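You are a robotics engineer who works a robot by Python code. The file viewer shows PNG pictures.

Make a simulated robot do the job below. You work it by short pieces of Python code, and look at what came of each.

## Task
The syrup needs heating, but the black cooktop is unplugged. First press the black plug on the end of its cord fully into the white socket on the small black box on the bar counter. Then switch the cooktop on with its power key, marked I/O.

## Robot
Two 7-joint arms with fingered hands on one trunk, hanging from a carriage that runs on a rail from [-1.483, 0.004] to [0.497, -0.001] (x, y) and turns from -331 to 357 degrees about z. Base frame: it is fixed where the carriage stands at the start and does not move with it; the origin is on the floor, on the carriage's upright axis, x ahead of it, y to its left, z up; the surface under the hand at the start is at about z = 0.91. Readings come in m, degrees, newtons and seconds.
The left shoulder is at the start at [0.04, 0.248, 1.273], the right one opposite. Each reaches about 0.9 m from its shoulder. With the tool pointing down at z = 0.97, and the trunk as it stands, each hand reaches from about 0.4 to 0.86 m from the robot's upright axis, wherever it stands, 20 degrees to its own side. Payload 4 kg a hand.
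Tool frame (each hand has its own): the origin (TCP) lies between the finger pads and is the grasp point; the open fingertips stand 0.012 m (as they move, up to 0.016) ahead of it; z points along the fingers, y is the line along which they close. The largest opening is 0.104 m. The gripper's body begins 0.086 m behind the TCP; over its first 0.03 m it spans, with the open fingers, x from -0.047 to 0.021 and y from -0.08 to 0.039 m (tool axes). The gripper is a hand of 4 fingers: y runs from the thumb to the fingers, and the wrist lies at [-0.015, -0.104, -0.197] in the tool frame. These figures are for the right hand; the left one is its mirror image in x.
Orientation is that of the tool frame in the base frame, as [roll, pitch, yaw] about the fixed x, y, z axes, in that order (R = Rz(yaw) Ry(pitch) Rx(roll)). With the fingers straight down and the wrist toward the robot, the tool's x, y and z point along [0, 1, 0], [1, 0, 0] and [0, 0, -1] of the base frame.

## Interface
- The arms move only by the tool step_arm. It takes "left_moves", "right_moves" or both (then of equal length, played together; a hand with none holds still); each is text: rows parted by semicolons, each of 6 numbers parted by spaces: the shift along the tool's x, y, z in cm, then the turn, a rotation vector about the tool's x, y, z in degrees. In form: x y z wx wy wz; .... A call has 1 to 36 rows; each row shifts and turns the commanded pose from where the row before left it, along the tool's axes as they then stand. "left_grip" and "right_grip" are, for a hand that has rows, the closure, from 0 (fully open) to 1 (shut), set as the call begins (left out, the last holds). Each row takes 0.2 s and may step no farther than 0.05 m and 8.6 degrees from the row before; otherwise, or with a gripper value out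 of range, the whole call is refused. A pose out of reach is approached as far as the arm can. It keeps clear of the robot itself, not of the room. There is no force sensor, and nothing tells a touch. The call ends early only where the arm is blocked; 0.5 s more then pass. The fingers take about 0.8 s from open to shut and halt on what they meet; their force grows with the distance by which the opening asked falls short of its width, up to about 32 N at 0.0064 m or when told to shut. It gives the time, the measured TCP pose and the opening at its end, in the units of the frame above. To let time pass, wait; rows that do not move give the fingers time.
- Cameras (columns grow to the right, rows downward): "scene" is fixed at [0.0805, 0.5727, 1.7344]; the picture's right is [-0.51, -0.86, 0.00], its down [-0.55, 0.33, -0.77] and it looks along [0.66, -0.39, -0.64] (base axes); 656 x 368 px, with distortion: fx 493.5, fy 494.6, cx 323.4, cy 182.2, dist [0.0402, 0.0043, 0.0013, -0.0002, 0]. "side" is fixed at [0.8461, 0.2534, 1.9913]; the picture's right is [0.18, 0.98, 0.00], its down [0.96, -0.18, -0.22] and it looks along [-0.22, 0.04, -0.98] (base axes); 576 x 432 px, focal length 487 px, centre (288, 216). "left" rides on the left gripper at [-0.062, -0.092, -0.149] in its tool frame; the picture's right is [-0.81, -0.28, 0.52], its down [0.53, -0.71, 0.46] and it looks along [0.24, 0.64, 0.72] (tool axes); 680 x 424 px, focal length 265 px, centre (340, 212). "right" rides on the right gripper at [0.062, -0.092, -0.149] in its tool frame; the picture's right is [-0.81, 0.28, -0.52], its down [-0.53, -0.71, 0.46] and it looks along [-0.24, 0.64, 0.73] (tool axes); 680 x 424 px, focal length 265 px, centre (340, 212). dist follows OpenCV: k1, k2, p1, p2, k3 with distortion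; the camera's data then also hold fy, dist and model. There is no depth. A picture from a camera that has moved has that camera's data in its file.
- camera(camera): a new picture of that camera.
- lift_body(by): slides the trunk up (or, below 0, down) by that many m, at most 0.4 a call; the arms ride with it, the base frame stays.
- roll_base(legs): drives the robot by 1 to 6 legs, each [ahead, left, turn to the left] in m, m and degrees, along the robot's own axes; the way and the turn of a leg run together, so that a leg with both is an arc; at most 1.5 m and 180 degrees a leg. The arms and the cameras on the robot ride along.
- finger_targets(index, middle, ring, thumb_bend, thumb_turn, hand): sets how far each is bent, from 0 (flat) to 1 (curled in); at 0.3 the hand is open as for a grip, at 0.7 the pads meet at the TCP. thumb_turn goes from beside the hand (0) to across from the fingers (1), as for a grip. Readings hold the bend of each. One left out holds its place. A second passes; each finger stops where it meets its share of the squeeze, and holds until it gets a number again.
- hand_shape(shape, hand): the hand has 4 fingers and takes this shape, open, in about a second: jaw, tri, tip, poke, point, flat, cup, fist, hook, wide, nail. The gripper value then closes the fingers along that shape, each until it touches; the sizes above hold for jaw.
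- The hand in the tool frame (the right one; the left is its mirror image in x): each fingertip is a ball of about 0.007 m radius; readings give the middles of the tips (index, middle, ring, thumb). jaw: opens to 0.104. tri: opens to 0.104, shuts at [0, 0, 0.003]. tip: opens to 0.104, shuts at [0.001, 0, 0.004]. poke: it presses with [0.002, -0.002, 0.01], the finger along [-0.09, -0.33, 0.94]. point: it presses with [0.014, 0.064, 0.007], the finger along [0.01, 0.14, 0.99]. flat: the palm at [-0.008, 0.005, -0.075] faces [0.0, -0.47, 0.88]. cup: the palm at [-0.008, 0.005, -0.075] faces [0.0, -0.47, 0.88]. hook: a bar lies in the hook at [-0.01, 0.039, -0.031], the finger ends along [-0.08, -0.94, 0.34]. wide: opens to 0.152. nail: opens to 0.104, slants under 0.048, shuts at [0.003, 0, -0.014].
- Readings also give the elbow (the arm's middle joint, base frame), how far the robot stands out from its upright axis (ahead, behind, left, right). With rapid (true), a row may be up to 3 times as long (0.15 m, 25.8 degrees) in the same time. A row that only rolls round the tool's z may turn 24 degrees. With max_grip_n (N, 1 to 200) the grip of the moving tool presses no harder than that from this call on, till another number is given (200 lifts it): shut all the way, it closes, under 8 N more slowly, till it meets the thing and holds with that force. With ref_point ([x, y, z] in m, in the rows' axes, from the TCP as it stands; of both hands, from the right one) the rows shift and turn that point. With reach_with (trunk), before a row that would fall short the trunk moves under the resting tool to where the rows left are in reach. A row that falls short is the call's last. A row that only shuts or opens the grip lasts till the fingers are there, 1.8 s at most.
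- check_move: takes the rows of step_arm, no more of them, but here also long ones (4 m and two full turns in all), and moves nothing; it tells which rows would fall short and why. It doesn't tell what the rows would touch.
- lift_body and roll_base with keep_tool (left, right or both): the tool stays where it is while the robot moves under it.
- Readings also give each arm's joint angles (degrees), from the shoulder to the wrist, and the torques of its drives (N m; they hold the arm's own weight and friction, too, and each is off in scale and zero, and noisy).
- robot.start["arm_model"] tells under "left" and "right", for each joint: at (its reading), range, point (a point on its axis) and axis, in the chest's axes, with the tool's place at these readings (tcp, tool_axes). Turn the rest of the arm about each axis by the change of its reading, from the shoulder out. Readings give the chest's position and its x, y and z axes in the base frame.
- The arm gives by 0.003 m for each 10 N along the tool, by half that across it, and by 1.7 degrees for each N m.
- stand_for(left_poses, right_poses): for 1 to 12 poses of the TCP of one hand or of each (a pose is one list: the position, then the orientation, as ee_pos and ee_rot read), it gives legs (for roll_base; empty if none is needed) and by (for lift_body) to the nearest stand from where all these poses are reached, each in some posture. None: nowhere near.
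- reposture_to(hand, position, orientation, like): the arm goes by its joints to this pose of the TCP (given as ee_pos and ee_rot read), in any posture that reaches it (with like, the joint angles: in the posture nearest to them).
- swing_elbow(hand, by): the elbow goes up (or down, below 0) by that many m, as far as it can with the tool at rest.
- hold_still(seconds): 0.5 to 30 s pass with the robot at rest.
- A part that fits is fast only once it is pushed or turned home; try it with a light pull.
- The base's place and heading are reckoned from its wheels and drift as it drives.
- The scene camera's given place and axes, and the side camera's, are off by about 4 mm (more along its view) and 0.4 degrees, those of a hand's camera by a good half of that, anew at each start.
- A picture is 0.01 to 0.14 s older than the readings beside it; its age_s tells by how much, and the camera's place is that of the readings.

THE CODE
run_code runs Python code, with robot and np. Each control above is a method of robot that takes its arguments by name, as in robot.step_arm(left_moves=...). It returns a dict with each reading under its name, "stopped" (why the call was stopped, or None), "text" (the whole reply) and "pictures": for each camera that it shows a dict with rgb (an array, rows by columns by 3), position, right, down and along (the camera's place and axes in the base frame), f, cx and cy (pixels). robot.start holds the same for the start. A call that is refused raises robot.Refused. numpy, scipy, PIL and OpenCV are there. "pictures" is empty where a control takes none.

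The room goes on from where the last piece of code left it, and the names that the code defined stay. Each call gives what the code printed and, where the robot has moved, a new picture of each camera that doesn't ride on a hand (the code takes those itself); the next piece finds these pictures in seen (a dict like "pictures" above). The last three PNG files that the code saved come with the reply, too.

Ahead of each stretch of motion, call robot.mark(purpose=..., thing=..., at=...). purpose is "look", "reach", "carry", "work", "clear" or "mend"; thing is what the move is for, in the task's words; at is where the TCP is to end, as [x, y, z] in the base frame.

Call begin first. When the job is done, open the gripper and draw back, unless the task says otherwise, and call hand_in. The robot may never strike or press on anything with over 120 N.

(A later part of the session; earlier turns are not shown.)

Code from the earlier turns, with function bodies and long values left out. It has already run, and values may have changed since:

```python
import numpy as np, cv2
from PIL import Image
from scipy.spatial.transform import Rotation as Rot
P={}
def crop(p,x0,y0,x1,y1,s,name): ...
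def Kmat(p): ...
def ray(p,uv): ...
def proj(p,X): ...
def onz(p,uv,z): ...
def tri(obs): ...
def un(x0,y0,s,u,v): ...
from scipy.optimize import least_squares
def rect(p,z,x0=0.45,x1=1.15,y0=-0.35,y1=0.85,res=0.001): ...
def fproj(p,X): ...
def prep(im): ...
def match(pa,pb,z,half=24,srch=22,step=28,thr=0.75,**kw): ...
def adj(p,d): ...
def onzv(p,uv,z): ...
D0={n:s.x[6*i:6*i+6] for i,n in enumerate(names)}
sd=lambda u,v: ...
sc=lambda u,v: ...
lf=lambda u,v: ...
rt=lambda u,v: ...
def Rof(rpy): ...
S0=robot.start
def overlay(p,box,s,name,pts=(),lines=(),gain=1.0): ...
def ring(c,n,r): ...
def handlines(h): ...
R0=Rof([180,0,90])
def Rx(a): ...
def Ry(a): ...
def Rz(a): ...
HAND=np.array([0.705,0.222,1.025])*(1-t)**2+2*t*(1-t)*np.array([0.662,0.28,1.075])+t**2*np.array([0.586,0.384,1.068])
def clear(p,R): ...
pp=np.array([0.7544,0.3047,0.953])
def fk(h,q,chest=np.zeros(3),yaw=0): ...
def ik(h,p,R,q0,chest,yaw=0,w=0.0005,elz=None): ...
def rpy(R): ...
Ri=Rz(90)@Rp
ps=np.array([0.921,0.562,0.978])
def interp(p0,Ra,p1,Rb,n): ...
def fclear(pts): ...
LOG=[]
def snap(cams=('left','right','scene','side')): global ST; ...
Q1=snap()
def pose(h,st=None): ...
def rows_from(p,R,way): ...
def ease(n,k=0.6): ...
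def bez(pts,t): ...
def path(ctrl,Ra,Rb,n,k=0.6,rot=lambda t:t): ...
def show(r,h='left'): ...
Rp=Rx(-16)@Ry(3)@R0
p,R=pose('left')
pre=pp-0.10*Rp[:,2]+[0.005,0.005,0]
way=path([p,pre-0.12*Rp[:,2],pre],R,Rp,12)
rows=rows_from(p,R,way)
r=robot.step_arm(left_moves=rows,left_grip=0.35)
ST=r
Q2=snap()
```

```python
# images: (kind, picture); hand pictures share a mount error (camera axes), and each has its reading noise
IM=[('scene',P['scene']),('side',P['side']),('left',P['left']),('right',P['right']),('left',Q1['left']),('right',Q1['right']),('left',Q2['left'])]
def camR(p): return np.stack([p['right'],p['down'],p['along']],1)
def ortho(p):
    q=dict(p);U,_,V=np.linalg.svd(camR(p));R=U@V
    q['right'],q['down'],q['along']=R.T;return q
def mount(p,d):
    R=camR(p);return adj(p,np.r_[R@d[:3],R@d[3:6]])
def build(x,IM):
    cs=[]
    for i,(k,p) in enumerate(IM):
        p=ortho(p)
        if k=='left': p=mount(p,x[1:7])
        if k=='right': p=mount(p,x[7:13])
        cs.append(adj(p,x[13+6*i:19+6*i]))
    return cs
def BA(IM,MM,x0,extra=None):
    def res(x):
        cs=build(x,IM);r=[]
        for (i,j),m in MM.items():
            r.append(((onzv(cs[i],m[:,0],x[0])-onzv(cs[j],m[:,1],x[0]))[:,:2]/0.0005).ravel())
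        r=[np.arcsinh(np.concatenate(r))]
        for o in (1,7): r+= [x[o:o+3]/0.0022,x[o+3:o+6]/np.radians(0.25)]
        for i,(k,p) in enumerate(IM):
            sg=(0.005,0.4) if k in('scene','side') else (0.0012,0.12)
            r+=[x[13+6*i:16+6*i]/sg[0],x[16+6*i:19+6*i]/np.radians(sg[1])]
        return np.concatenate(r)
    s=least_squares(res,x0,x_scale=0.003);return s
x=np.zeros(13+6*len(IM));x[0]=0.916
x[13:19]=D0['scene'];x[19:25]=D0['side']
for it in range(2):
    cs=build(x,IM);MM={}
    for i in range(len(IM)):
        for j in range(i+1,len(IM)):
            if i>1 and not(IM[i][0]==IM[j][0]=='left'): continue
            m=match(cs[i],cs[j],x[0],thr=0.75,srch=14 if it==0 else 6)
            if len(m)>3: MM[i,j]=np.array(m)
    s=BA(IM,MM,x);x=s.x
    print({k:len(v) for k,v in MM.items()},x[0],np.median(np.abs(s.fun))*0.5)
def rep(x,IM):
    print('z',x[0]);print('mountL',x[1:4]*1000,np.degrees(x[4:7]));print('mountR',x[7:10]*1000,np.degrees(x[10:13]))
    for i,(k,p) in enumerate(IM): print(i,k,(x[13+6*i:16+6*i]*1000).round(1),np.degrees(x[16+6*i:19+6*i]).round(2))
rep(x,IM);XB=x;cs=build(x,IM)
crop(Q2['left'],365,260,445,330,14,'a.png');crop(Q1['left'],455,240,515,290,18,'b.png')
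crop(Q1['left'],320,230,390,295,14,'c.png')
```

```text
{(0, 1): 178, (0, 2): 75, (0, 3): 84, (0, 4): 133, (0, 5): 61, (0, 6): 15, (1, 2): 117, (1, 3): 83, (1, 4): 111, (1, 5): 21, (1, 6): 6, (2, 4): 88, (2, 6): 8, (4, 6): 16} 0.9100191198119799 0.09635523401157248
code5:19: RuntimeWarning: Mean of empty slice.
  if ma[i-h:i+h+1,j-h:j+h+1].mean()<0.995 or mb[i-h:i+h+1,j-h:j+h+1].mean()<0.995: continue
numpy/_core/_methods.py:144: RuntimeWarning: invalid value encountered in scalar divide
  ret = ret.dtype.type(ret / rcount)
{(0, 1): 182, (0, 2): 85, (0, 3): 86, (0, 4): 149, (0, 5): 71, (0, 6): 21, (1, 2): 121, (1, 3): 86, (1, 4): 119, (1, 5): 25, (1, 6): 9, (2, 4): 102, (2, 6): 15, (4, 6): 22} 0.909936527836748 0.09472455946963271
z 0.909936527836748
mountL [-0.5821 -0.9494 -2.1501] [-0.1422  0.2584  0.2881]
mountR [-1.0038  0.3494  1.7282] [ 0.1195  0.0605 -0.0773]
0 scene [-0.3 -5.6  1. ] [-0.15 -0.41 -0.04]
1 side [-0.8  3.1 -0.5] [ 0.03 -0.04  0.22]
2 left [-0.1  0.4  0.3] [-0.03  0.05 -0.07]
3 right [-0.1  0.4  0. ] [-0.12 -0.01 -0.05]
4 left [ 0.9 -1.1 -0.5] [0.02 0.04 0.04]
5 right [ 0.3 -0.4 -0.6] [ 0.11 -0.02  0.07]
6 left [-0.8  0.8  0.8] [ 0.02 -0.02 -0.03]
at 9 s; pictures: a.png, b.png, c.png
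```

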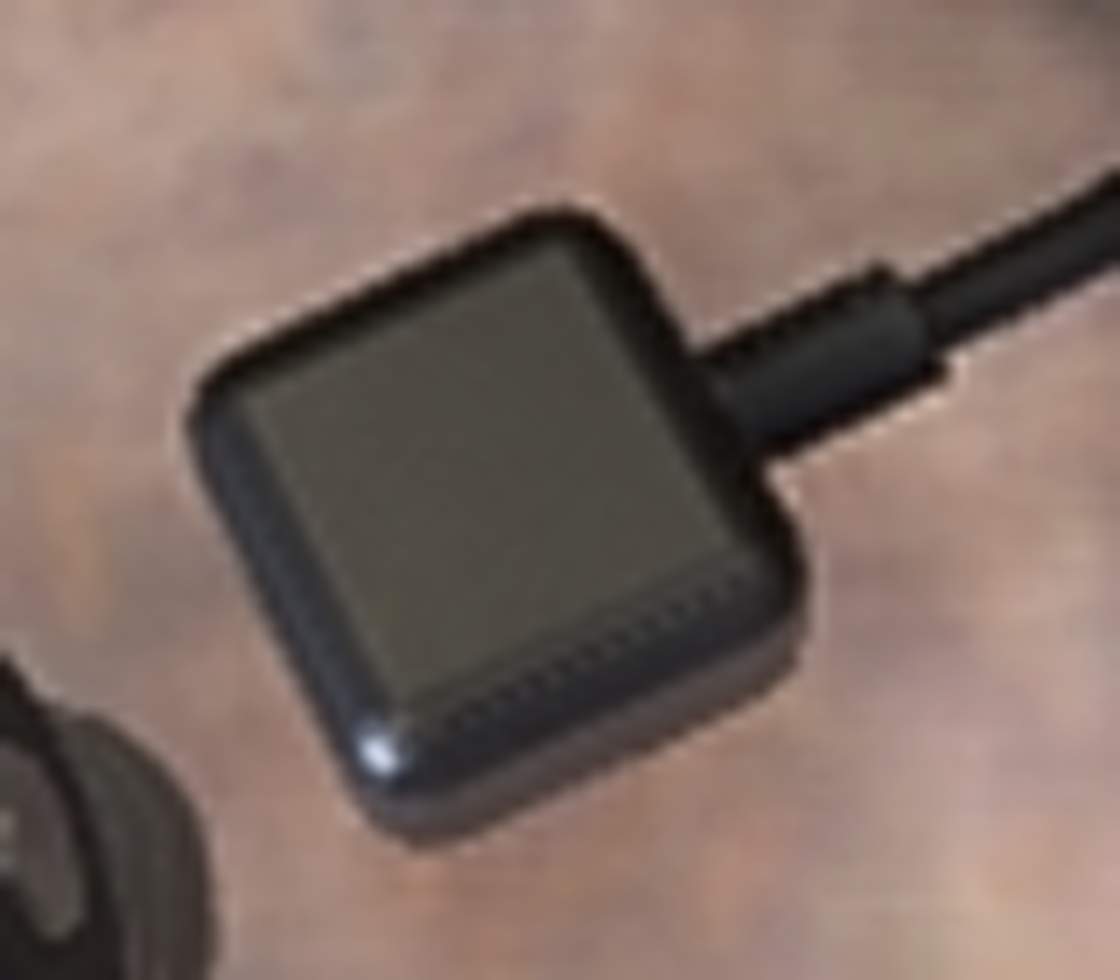

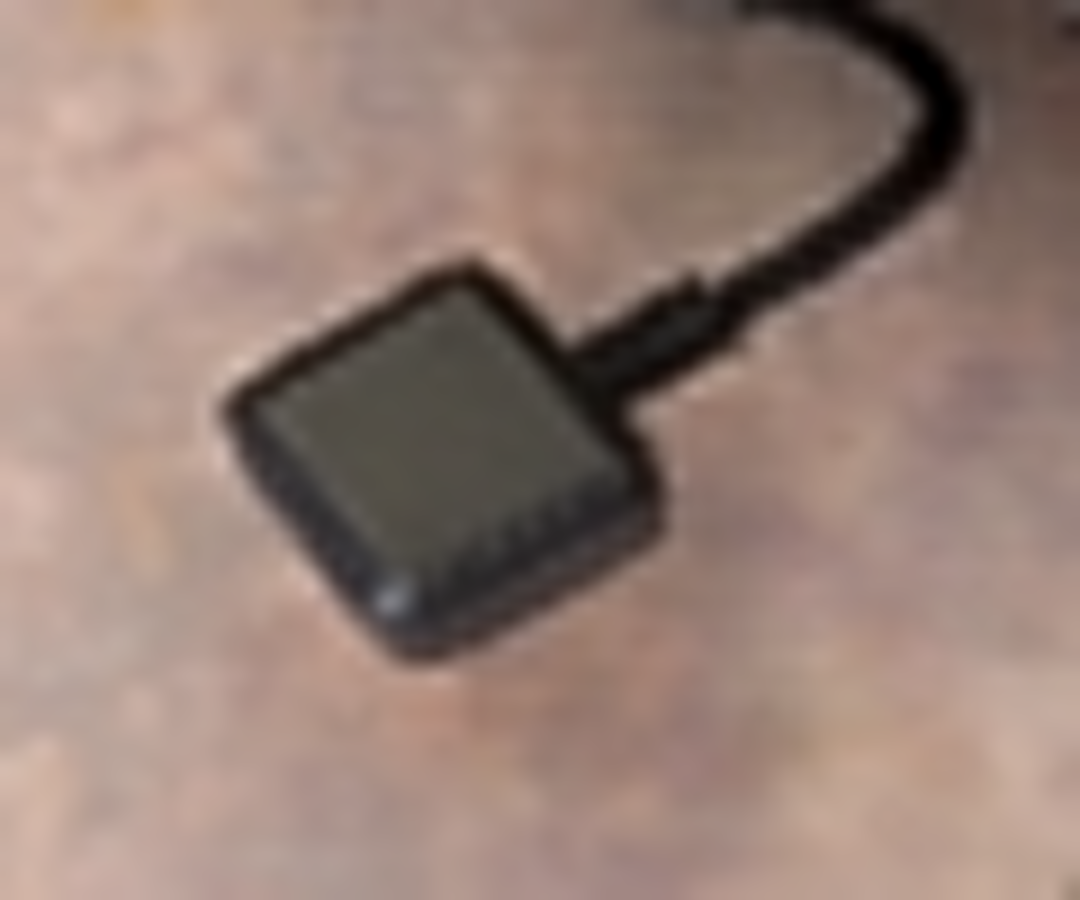

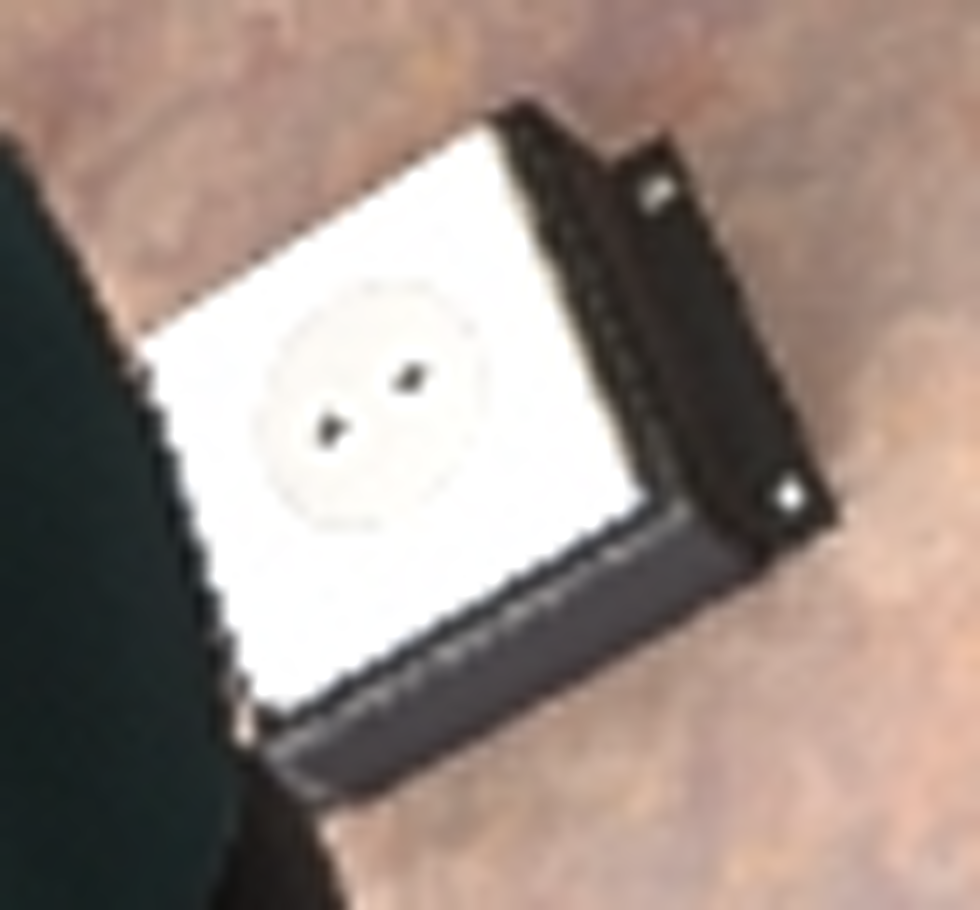

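```python
def raysv(p,uv):
    uv=np.atleast_2d(np.array(uv,float))
    if 'dist' in p: xy=cv2.undistortPoints(uv[:,None,:].copy(),Kmat(p),np.array(p['dist']))[:,0]
    else: xy=(uv-[p['cx'],p['cy']])/p['f']
    d=p['along']+xy[:,:1]*p['right']+xy[:,1:]*p['down']
    return d/np.linalg.norm(d,axis=1,keepdims=True)
def contour(p,box,thr,s=8):
    x0,y0,x1,y1=box
    g=p['rgb'][y0:y1,x0:x1,0].astype(np.float32)
    g=cv2.resize(g,None,fx=s,fy=s,interpolation=cv2.INTER_LINEAR)
    cn,_=cv2.findContours((g<thr).astype(np.uint8),cv2.RETR_LIST,cv2.CHAIN_APPROX_NONE)
    c=np.vstack([k[:,0] for k in cn if len(k)>30]).astype(float)
    c=c[(c[:,0]>1)&(c[:,1]>1)&(c[:,0]<g.shape[1]-2)&(c[:,1]<g.shape[0]-2)][::5]
    return (c+.5)/s-.5+[x0,y0]
def sdf_box(q,h,r):
    d=np.abs(q)-(h-r);return np.linalg.norm(np.maximum(d,0),axis=-1)+np.minimum(d.max(-1),0)-r
def sdf_stub(q,g):   # along -y of the plug
    zs,rs,L=g
    a=np.hypot(q[...,0],q[...,2]-zs)-rs;b=np.maximum(-q[...,1]-L,q[...,1])
    return np.hypot(np.maximum(a,0),np.maximum(b,0))+np.minimum(np.maximum(a,b),0)
def sil(p,uv,c,R,h,r,g):
    d=raysv(p,uv)@R;o=(p['position']-c)@R
    t0=-(d@o);t=t0[:,None]+np.linspace(-0.035,0.035,141)
    q=o+d[:,None]*t[...,None]
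    return np.minimum(sdf_box(q,h,r).min(1),sdf_stub(q,g).min(1))
def plugviews(): return [(cs[0],(254,243,284,269),75),(cs[1],(282,268,317,293),85),(cs[4],(463,250,500,280),105),(cs[6],(376,270,436,324),90),(cs[2],(383,132,404,147),85),(cs[3],(86,104,123,123),85)]
V=[(p,contour(p,b,t),b) for p,b,t in plugviews()]
th=np.r_[0.755,0.305,0.941,0,0,0,0.018,0.018,0.012,0.004,0.002,0.0045,0.034]
def unp(th): return th[:3],Rot.from_rotvec(th[3:6]).as_matrix(),th[6:9],th[9],th[10:13]
for gate in (0.004,0.002,0.001):
    VV=[(p,uv[np.abs(sil(p,uv,*unp(th)))<gate*(1 if i in(2,3) else 1.3)]) for i,(p,uv,b) in enumerate(V)]
    s=least_squares(lambda t:np.concatenate([sil(p,uv,*unp(t))/0.0003 for p,uv in VV]),th,loss='cauchy',x_scale=0.001,diff_step=None)
    th=s.x;print(th*1000,np.degrees(th[3:6]),np.median(np.abs(s.fun))*0.3,[len(u) for _,u in VV])
TH=th
def boxlines(c,R,h,r,g,pins=True):
    L=[]
    t=np.linspace(0,2*np.pi,81)
    for z,rr in ((h[2],0),(h[2]-r,r),(-h[2]+r,r)):
        X=np.stack([np.sign(np.cos(t+1e-3))*(h[0]-r)+rr*np.cos(t),np.sign(np.sin(t+1e-3))*(h[1]-r)+rr*np.sin(t),np.full(81,z)],1)
        L.append((X@R.T+c,(0,255,0)))
    L.append((ring([0,-g[2],g[0]],[0,1,0],g[1])@R.T+c,(0,255,0)))
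    if pins:
        for sx in(-1,1): L.append((np.array([[sx*0.0095,0,-h[2]],[sx*0.0095,0,-h[2]-0.019]])@R.T+c,(255,255,0)))
    return L
tiles=[]
for p,uv,b in V:
    u=fproj(p,th[:3])[0].astype(int);w=40 if p is cs[6] else 25
    tiles.append(overlay(p,(u[0]-w,u[1]-w,u[0]+w,u[1]+w),250/w,None,lines=boxlines(*unp(th)),gain=1.3))
Image.fromarray(np.vstack([np.hstack(tiles[:3]),np.hstack(tiles[3:])])).save('a.png')
def blob(p,uv,w=2):
    u,v=int(round(uv[0])),int(round(uv[1]));g=p['rgb'][v-w:v+w+1,u-w:u+w+1].astype(float).mean(2)
    k=np.clip(np.percentile(g,65)-g-8,0,None);Y,X=np.mgrid[v-w:v+w+1,u-w:u+w+1]
    return np.array([(k*X).sum(),(k*Y).sum()])/k.sum()
hA=[(cs[1],un(240,230,5,1037,540)),(cs[0],un(60,190,5,284,299)),(cs[4],un(320,230,14,330,430))]
hB=[(cs[1],un(240,230,5,992,548)),(cs[0],un(60,190,5,331,283)),(cs[4],un(320,230,14,410,378))]
HA,e=tri([(p,blob(p,u)) for p,u in hA]);print(HA,e)
HB,e=tri([(p,blob(p,u)) for p,u in hB]);print(HB,e,np.linalg.norm(HA-HB))
print('pin tip',tri([(cs[2],un(360,100,14,522,638)),(cs[3],un(70,90,14,450,650))]))
```

```text
[758.9059 304.7305 941.9426  63.1877   0.5931  53.0532  16.5977  17.2416
  12.2965   6.3701   0.4815   4.483   35.5144] [3.6204 0.034  3.0397] 0.21386008506377174 [97, 96, 82, 170, 31, 63]
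[759.0013 304.734  941.8656  58.2642   4.9123  50.9182  16.4797  17.2647
  12.3382   6.3054   0.1837   4.515   35.5303] [3.3383 0.2815 2.9174] 0.18389194806191397 [101, 118, 117, 246, 30, 65]
[759.0055 304.746  941.8575  56.083    5.0903  50.7606  16.4828  17.2913
  12.3511   6.3312   0.1144   4.515   35.5227] [3.2133 0.2917 2.9084] 0.17103786664348633 [96, 111, 113, 235, 29, 62]
[0.9277 0.5757 0.956 ] [array([-0., -0.]), array([0. , 0.1]), array([-0. , -0.1])]
[0.9275 0.5567 0.9561] [array([0., 0.]), array([-0., -0.]), array([0., 0.])] 0.018933981388522255
pin tip (array([0.7496, 0.3052, 0.9108]), [array([0., 0.]), array([ 0., -0.])])
at 9 s; pictures: a.png
```

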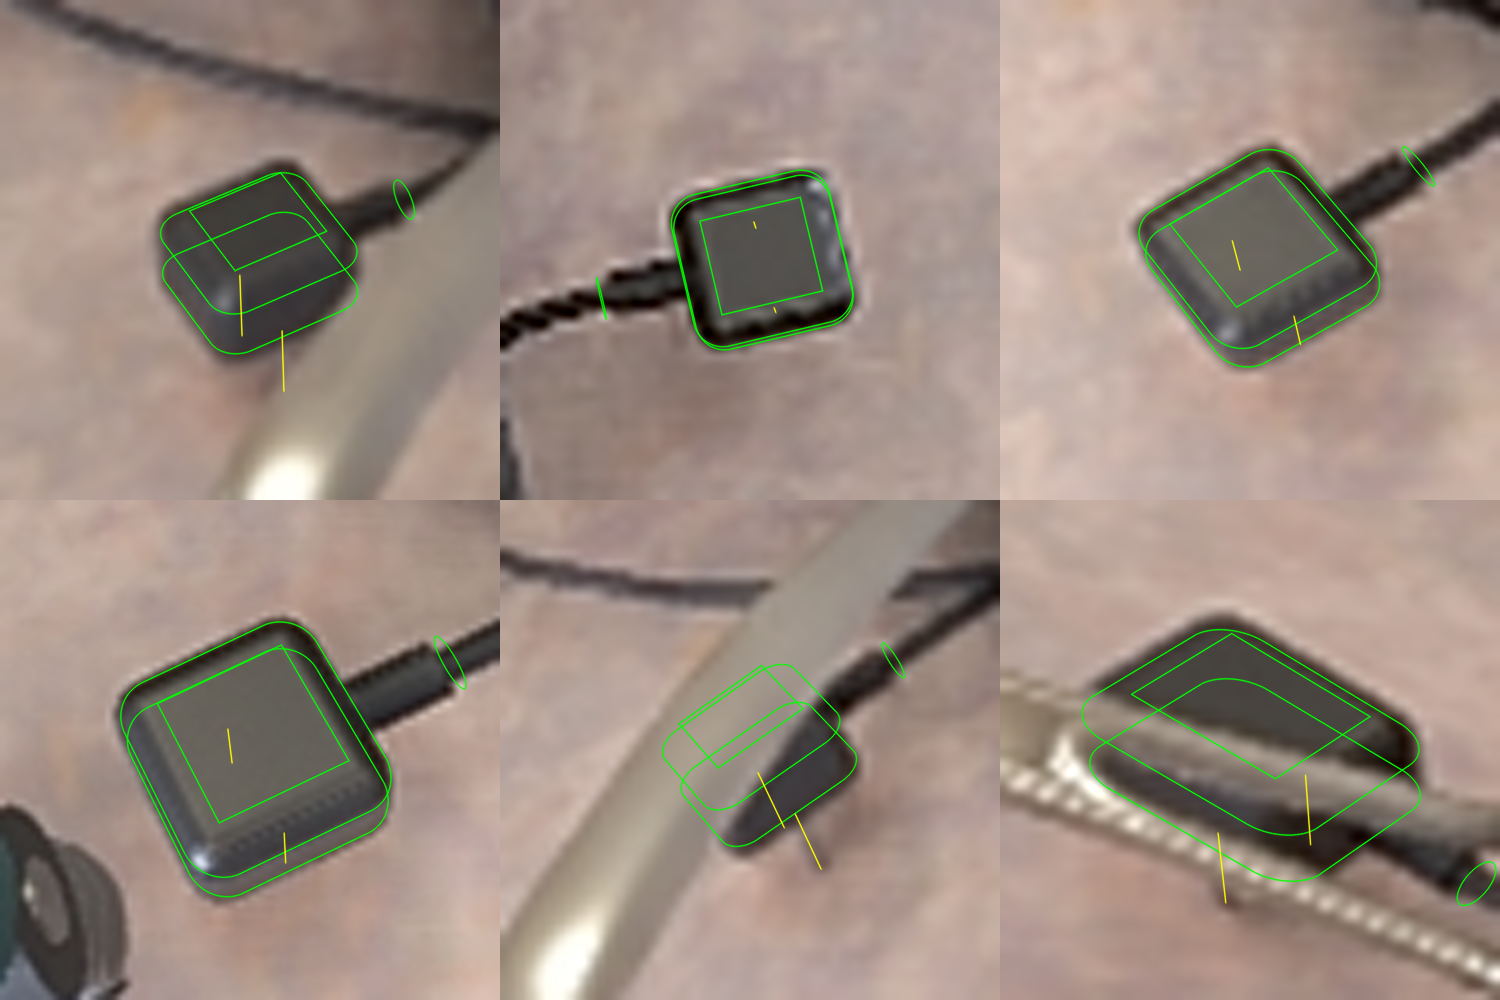

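```python
def truepose(h,st,d):
    p,R=pose(h,st);Rd=Rot.from_rotvec(d[3:6]).as_matrix()
    off=R@np.array([-0.062 if h=='left' else 0.062,-0.092,-0.149])
    return p+off+d[:3]-Rd@off,Rd@R
p,R=truepose('left',Q2['st'],XB[13+36:19+36]);print(p,rpy(R))
cP,RP,hP,rP,gP=unp(TH)
Rg=RP@Rx(-19)@Ry(3)@R0
pg=cP+RP@[0,0,0.0015]-Rg@[0,0,0.004]
print(pg,rpy(Rg),(clear(pg,Rg)*1000).round())
way=path([p,pg-0.04*Rg[:,2]+[0.002,0,0],pg],R,Rg,7,k=0.8,rot=lambda t:min(1,t*1.4))
rows=rows_from(p,R,way)
q=np.array(ST['left_joint angles'])
q,e=ik('left',pg,Rg,q,np.array(ST['chest position']));print(q,fclear(fk('left',q,np.array(ST['chest position']))[2]))
robot.mark(purpose="reach",thing="black plug",at=[float(v) for v in pg])
r=robot.step_arm(left_moves=rows,left_grip=0.45);show(r);ST=r
Q3=snap()
crop(Q3['left'],0,0,680,424,2,'a.png')
```

```text
[0.7633 0.3379 1.0488] [-176.8255   15.9833   89.8675]
[0.7592 0.3058 0.9472] [-176.7819   15.7805   92.9743] [19. 25. 36. 53. 58. 58. 56. 73. 93. 24. 29. 65.]
[ -5.5968  49.5646 -19.46   104.1477  39.8449 -43.1362  33.4869] 0.08514827899372969
stopped None t 10.6
  ee_pos [0.7613, 0.3039, 0.9461]
  ee_rot [-176.9, 15.8, 92.8]
  opening 0.0557
  bend [0.48, 0.48, 0.95, 0.49, 1.0]
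  fingertips [[-0.0089, 0.0344, 0.0039], [0.0091, 0.0354, 0.0048], [0.0244, -0.0067, -0.0551], [0.0006, -0.037, 0.0024]]
  joint angles [-4.8, 50.0, -20.3, 103.8, 40.0, -42.8, 34.0]
  joint torques [7.2, 9.68, 6.1, 5.38, 0.03, 0.87, 0.07]
  elbow [0.3469, 0.4906, 1.2245]
  chest [0.293, -0.0002, 1.442]
at 11 s; pictures: scene, side, a.png
```

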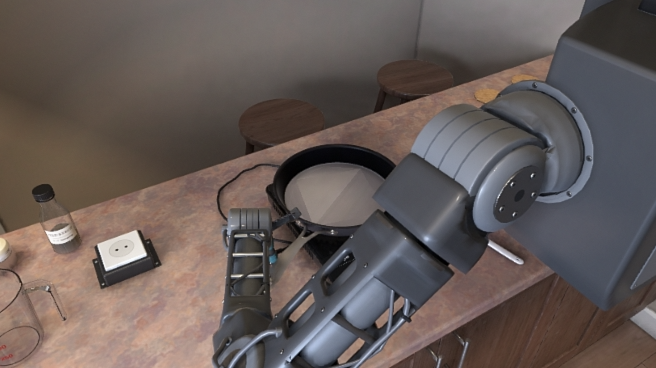

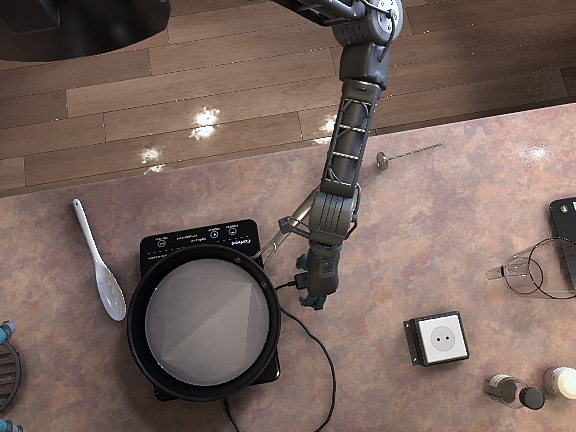

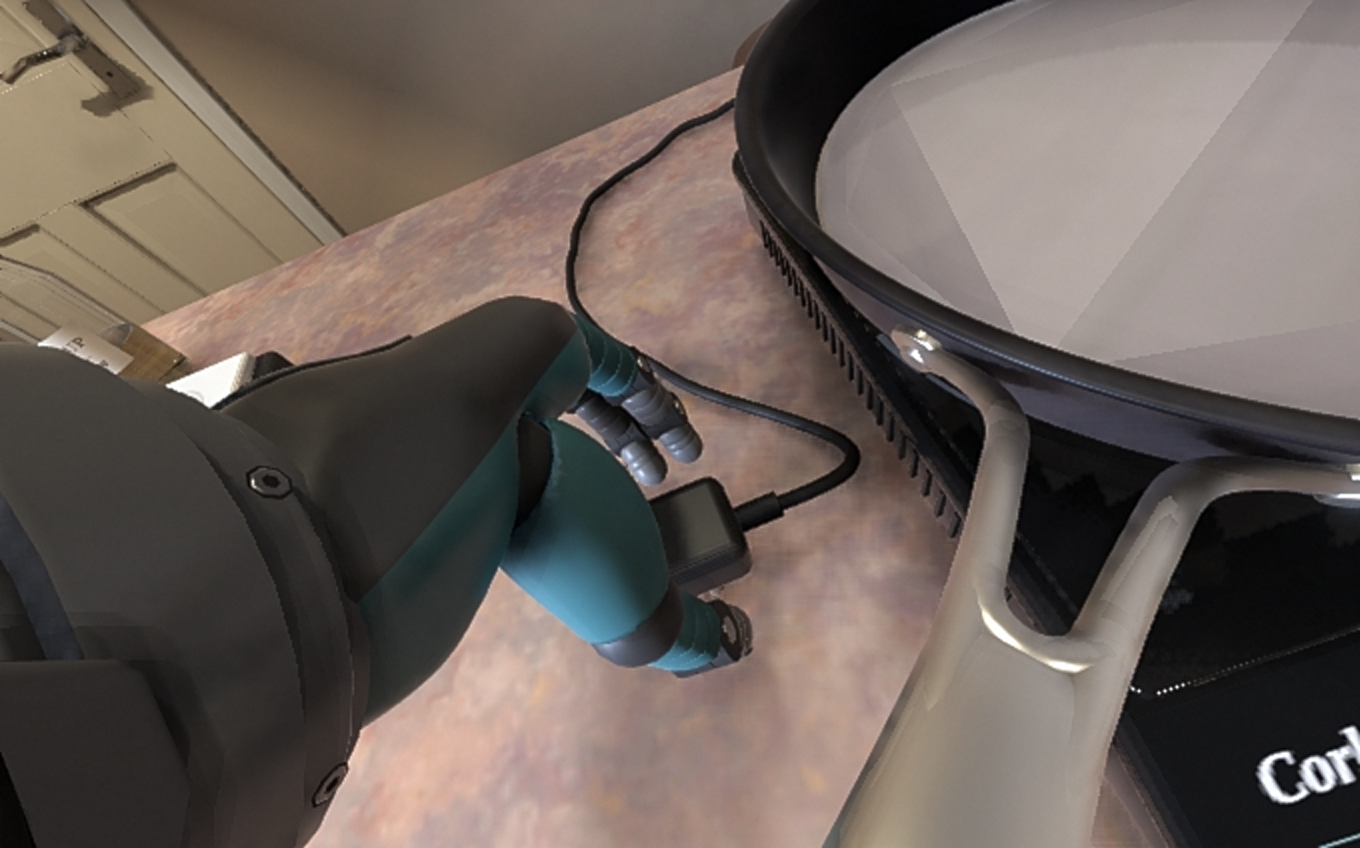

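```python
def localize(p,kind,refs,it=3,**kw):
    p0=mount(ortho(p),XB[1:7] if kind=='left' else XB[7:13]);d=np.zeros(6)
    for k in range(it):
        cur=adj(p0,d);ms=[]
        for rf in refs:
            m=match(rf,cur,0.91,thr=0.75,srch=8,half=kw.get('half',14),step=12,**kw.get('reg',{}))
            if m: ms.append((onzv(rf,np.array(m)[:,0],0.91),np.array(m)[:,1]))
        X=np.vstack([a for a,b in ms]);U=np.vstack([b for a,b in ms])
        f=lambda d:np.r_[np.arcsinh((onzv(adj(p0,d),U,0.91)-X)[:,:2].ravel()/0.0005),d[:3]/0.0012,d[3:]/np.radians(0.12)]
        s=least_squares(f,d,x_scale=0.001);d=s.x
    print('n',len(X),'med',np.median(np.abs(s.fun))*0.5,'d',(d[:3]*1000).round(1),np.degrees(d[3:]).round(2))
    return adj(p0,d),d
import warnings;warnings.filterwarnings('ignore')
c3,d3=localize(Q3['left'],'left',[cs[0],cs[1],cs[4],cs[6]])
p3,R3=truepose('left',Q3['st'],d3);print(p3,rpy(R3))
print('plug in tool',R3.T@(cP-p3))
tips=np.array(Q3['st']['left_fingertips'])[[0,1,3]]@R3.T+p3
print('tips in plug',(tips-cP)@RP)
overlay(c3,(290,190,410,350),7,'a.png',lines=boxlines(*unp(TH))+[(ring(t,c3['position']-t,0.007),(255,0,0)) for t in tips],gain=1.5)
```

```text
n 837 med 0.12767938754047725 d [0.3 0.6 1.8] [0.06 0.1  0.02]
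[0.7613 0.3047 0.9478] [-176.8005   15.735    92.8506]
plug in tool [ 0.0017 -0.002   0.0058]
tips in plug [[ 0.0364 -0.0102  0.0034]
 [ 0.0374  0.0066 -0.0033]
 [-0.0348  0.0007  0.0053]]
at 11 s; pictures: a.png
```

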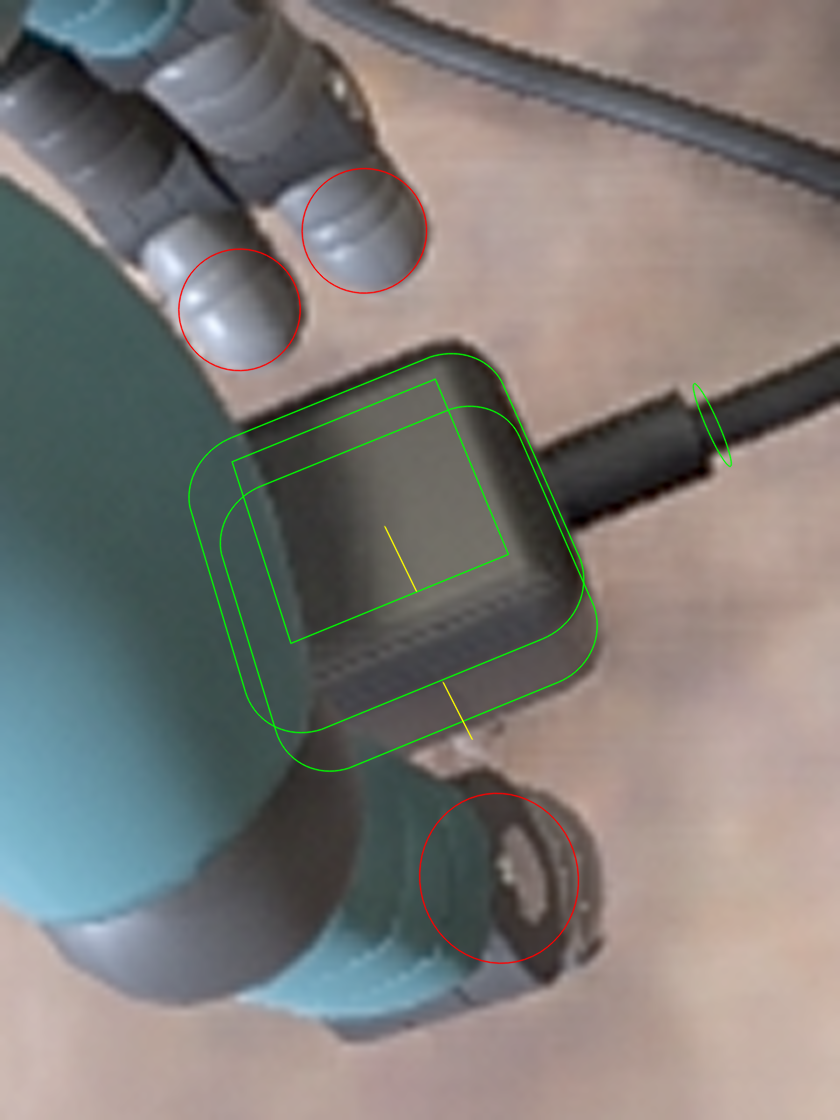

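```python
robot.mark(purpose="reach",thing="black plug",at=[0.760,0.306,0.9465])
way=[(p3+RP@np.array([-0.0012,0.0014,-0.0012]),R3)]
r=robot.step_arm(left_moves=rows_from(p3,R3,way),left_grip=0.57)
r=robot.step_arm(left_moves="0 0 0 0 0 0",left_grip=1.0);show(r);ST=r
Q4=snap()
c4,d4=localize(Q4['left'],'left',[cs[0],cs[1],cs[4],cs[6]])
p4,R4=truepose('left',Q4['st'],d4);print(p4,rpy(R4))
tips=np.array(Q4['st']['left_fingertips'])[[0,1,3]]@R4.T+p4
print('tips in plug',(tips-cP)@RP)
a=overlay(c4,(290,190,410,350),7,None,lines=boxlines(*unp(TH))+[(ring(t,c4['position']-t,0.007),(255,0,0)) for t in tips],gain=1.5)
b=overlay(c4,(290,190,410,350),7,None,gain=1.5)
Image.fromarray(np.hstack([a,b])).save('a.png')
```

```text
stopped None t 12.6
  ee_pos [0.7599, 0.3075, 0.9462]
  ee_rot [-176.8, 15.7, 92.9]
  opening 0.0255
  bend [0.6, 0.6, 0.98, 0.58, 1.0]
  fingertips [[-0.0077, 0.0219, 0.0039], [0.0093, 0.0203, 0.0032], [0.0251, -0.0072, -0.0606], [0.0004, -0.0224, 0.0033]]
  joint angles [-5.2, 50.2, -20.2, 103.7, 40.1, -42.5, 33.8]
  joint torques [7.7, 9.08, 5.94, 5.53, -0.01, 0.95, 0.03]
  elbow [0.3431, 0.4893, 1.2233]
  chest [0.293, -0.0003, 1.442]
n 854 med 0.12683766256951357 d [ 0.5 -1.1  2.3] [0.03 0.06 0.04]
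[0.7602 0.3065 0.9484] [-176.7387   15.6671   92.9566]
tips in plug [[ 0.023  -0.0068  0.0042]
 [ 0.0214  0.0095 -0.0006]
 [-0.0212  0.0018  0.0044]]
at 13 s; pictures: scene, side, a.png
```

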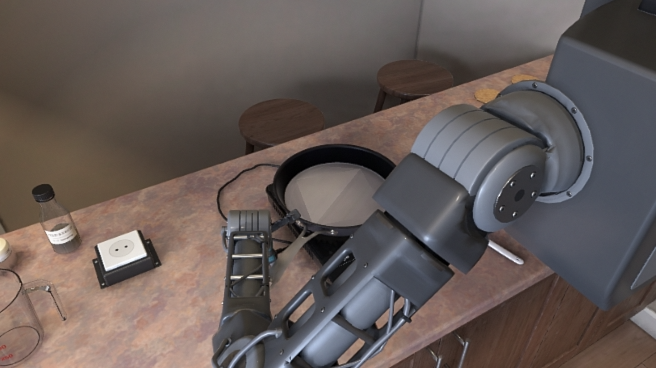

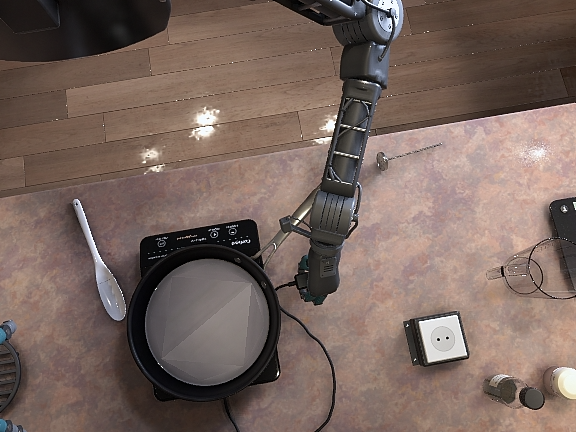

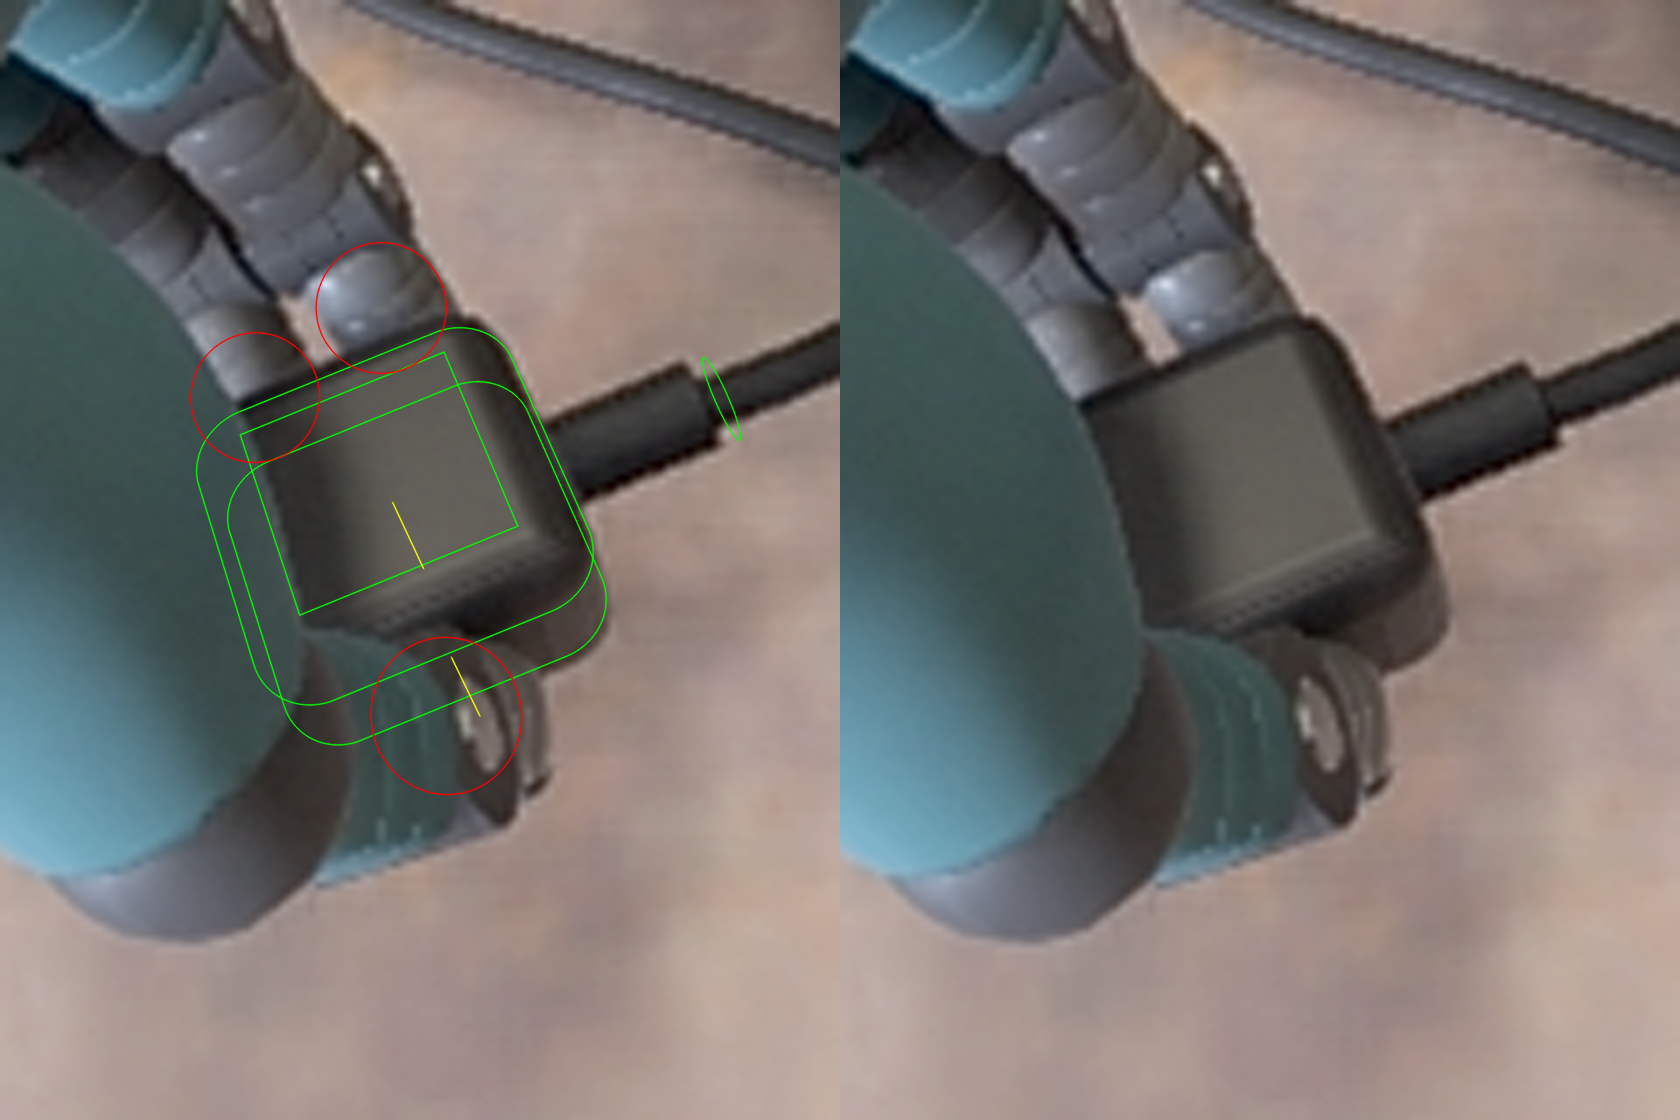

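```python
def keep(uv,f): return uv[f(uv[:,0],uv[:,1])]
V3=keep(contour(c3,(325,232,400,300),100),lambda u,v:(u>329)&(v<295))
VA=V+[(c3,V3,None)]
th=TH.copy()
for gate in (0.0012,0.0008):
    VV=[(p,uv[np.abs(sil(p,uv,*unp(th)))<gate*(1 if i in(2,3,6) else 1.5)],[0.5,0.5,0.3,0.2,0.5,0.4,0.15][i]) for i,(p,uv,b) in enumerate(VA)]
    s=least_squares(lambda t:np.concatenate([sil(p,uv,*unp(t))/(w*1e-3) for p,uv,w in VV]),th,loss='cauchy',x_scale=0.001)
    th=s.x;print(th*1000,np.degrees(th[3:6]),np.median(np.abs(s.fun)),[len(u) for _,u,_ in VV])
TH=th;cP,RP,hP,rP,gP=unp(TH)
def fitplug(views,c0,Rc0,sp=0.002,sr=3,gates=(0.0025,0.0012,0.0007)):
    d=np.zeros(6)
    un_=lambda d:(c0+d[:3],Rot.from_rotvec(d[3:]).as_matrix()@Rc0,hP,rP,gP)
    for gate in gates:
        VV=[(p,uv[np.abs(sil(p,uv,*un_(d)))<gate*w/0.15*0.5+gate*0.5],w) for p,uv,w in views]
        f=lambda d:np.r_[np.arcsinh(np.concatenate([sil(p,uv,*un_(d))/(w*1e-3) for p,uv,w in VV]))*0.5,d[:3]/sp,d[3:]/np.radians(sr)]
        s=least_squares(f,d,x_scale=0.001);d=s.x
    sg=np.sqrt(np.diag(np.linalg.inv(s.jac.T@s.jac)))
    print('d',(d[:3]*1000).round(2),np.degrees(d[3:]).round(2),'sig',(sg[:3]*1000).round(2),np.degrees(sg[3:]).round(2),[len(u) for _,u,_ in VV],np.median(np.abs(s.fun)))
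    return un_(d)[:2],VV
V4=keep(contour(c4,(325,228,400,292),100),lambda u,v:((u>358)&(v<287))&~((u<370)&(v>283)))
(c_,R_),VV=fitplug([(c4,V4,0.15)],cP,RP)
(c_3,R_3),_=fitplug([(c3,V3,0.15)],cP,RP)
tH=R4.T@(c_-p4);RH=R4.T@R_
print('in hand',tH,rpy(RH))
SC=(HA+HB)/2
Rs=Rz(90+np.degrees(np.arctan2(-(HA-HB)[0],(HA-HB)[1])))
def tool_for(c,Rpl): 
    R=Rpl@RH.T;return c-R@tH,R
ph,Rh=tool_for(SC+[0,0,0.012+0.019+hP[2]],Rs);print(ph,rpy(Rh))
way=path([p4,p4+[0.005,0.025,0.09],ph+[-0.02,-0.03,0.09],ph],R4,Rh,20,k=0.7,rot=lambda t:np.clip((t-0.1)/0.8,0,1))
print([int(clear(a,b).min()*1000) for a,b in way])
print(np.array([a for a,b in way]))
rows=rows_from(p4,R4,way)
print(robot.check_move(left_moves=rows)['text'])
q=np.array(ST['left_joint angles']);ch=np.array(ST['chest position'])
for a,b in way:
    q,e=ik('left',a,b,q,ch);print(q.round(),round(fclear(fk('left',q,ch)[2]),3))
```

```text
[759.0681 304.671  941.6864  40.0634   6.2073  49.7372  16.48    17.4883
  12.658    6.4028  -0.364    4.7561  35.3713] [2.2955 0.3557 2.8497] 0.7774612730763326 [99, 112, 115, 237, 29, 63, 208]
[759.078  304.6863 941.6714  38.4688   6.8104  49.5179  16.4765  17.5082
  12.659    6.4114  -0.4102   4.7627  35.3975] [2.2041 0.3902 2.8372] 0.7032958245165033 [90, 108, 108, 229, 28, 61, 193]
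d [-2.73 -0.16  5.16] [-1.34  2.07  0.58] sig [0.4  0.06 0.88] [0.68 2.79 0.36] [138] 0.23752929689063762
d [-2.32 -0.18  4.88] [0.35 3.53 0.44] sig [0.26 0.05 0.45] [0.49 2.56 0.28] [203] 0.23471914126508747
in hand [-0.0013 -0.0039  0.0023] [-163.398     0.9941   88.9144]
[0.9258 0.5701 1.0014] [-179.3297   16.6177  178.5011]
[26, 34, 45, 53, 63, 76, 91, 105, 121, 136, 152, 167, 181, 194, 205, 214, 217, 217, 216, 214]
[[0.7607 0.3083 0.9538]
 [0.762  0.3116 0.9615]
 [0.7645 0.3171 0.9712]
 [0.7688 0.3254 0.9821]
 [0.7752 0.3368 0.9938]
 [0.7839 0.3516 1.0056]
 [0.7949 0.3695 1.017 ]
 [0.8077 0.3901 1.0273]
 [0.8221 0.4128 1.0359]
 [0.8374 0.4365 1.0424]
 [0.8529 0.4602 1.0465]
 [0.8679 0.483  1.048 ]
 [0.8817 0.504  1.0468]
 [0.8939 0.5223 1.0431]
 [0.9041 0.5376 1.0373]
 [0.9121 0.5496 1.03  ]
 [0.918  0.5584 1.0219]
 [0.922  0.5644 1.0138]
 [0.9245 0.5681 1.0067]
 [0.9258 0.5701 1.0014]]
every row is in reach
left fingertips at the last pose, as now bent (base frame): [[0.933, 0.591, 0.997], [0.917, 0.592, 0.993], [0.882, 0.565, 1.049], [0.924, 0.548, 0.996]]
[ -5.  51. -20. 105.  41. -43.  34.] 0.092
[ -5.  52. -19. 105.  42. -44.  34.] 0.1
[ -5.  53. -18. 106.  43. -45.  34.] 0.111
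[ -6.  53. -16. 107.  41. -46.  38.] 0.12
[ -7.  52. -14. 109.  37. -49.  44.] 0.129
[ -7.  51. -11. 109.  34. -53.  50.] 0.139
[ -6.  50.  -9. 109.  30. -56.  55.] 0.148
[ -4.  48.  -8. 108.  27. -60.  60.] 0.156
[ -1.  47.  -7. 106.  24. -64.  64.] 0.161
[  2.  45.  -7. 103.  21. -67.  68.] 0.165
[  6.  43.  -7.  99.  17. -70.  72.] 0.166
[ 10.  42.  -7.  94.  14. -72.  76.] 0.165
[ 15.  40.  -8.  89.  10. -74.  79.] 0.162
[ 19.  38.  -9.  83.   6. -75.  83.] 0.158
[ 23.  36. -10.  77.   3. -76.  87.] 0.155
[ 26.  34. -10.  71.  -0. -77.  91.] 0.152
[ 29.  32. -11.  66.  -2. -76.  94.] 0.151
[ 30.  32. -11.  63.  -3. -74.  93.] 0.151
[ 31.  32. -12.  60.  -3. -72.  93.] 0.15
[ 32.  31. -12.  59.  -3. -71.  94.] 0.149
at 13 s; pictures: scene, side
```

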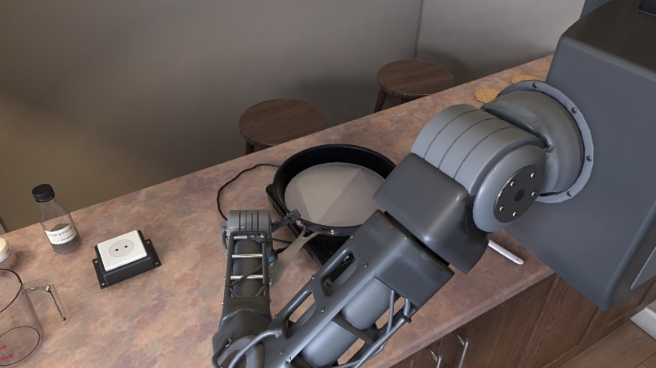

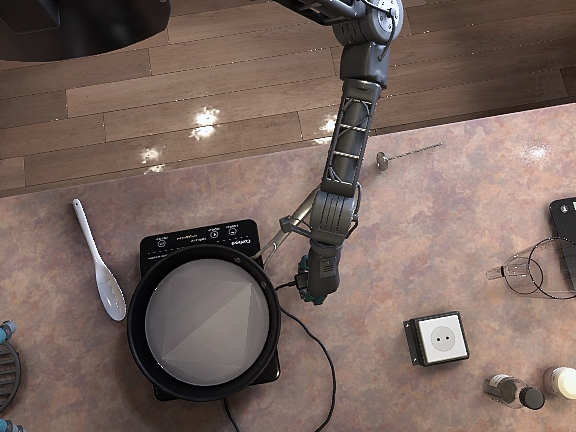

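```python
cG=cP+(c_-c_3);RG=Rx(-1.0)@RP
tH=R4.T@(cG-p4);RH=R4.T@RG
ph,Rh=tool_for(SC+[0,0,0.014+0.019+hP[2]],Rs);print(ph,rpy(Rh))
way=path([p4,p4+[0.005,0.025,0.09],ph+[-0.02,-0.03,0.08],ph],R4,Rh,20,k=0.7,rot=lambda t:np.clip((t-0.1)/0.8,0,1))
robot.mark(purpose="carry",thing="black plug",at=[float(v) for v in ph])
r=robot.step_arm(left_moves=rows_from(p4,R4,way));show(r);ST=r
Q5=snap()
crop(Q5['left'],0,0,680,424,2,'a.png');crop(Q5['scene'],70,180,190,300,9,'b.png');crop(Q5['side'],390,280,500,390,9,'c.png')
```

```text
[0.9257 0.5678 1.0081] [-177.1383   16.8816  179.6449]
stopped None t 17.0
  ee_pos [0.9239, 0.5685, 1.0052]
  ee_rot [-177.1, 17.1, 180.0]
  opening 0.0244
  bend [0.6, 0.6, 1.0, 0.58, 1.0]
  fingertips [[-0.0088, 0.02, 0.0042], [0.0084, 0.0212, 0.0034], [0.0251, -0.0055, -0.065], [0.0004, -0.0224, 0.0033]]
  joint angles [31.2, 31.3, -9.9, 59.9, -1.5, -72.0, 92.9]
  joint torques [16.06, 8.91, 3.55, 6.8, -0.81, 0.45, 0.14]
  elbow [0.5057, 0.4118, 1.2196]
  chest [0.293, -0.0003, 1.4422]
at 17 s; pictures: scene, side, a.png, b.png, c.png
```

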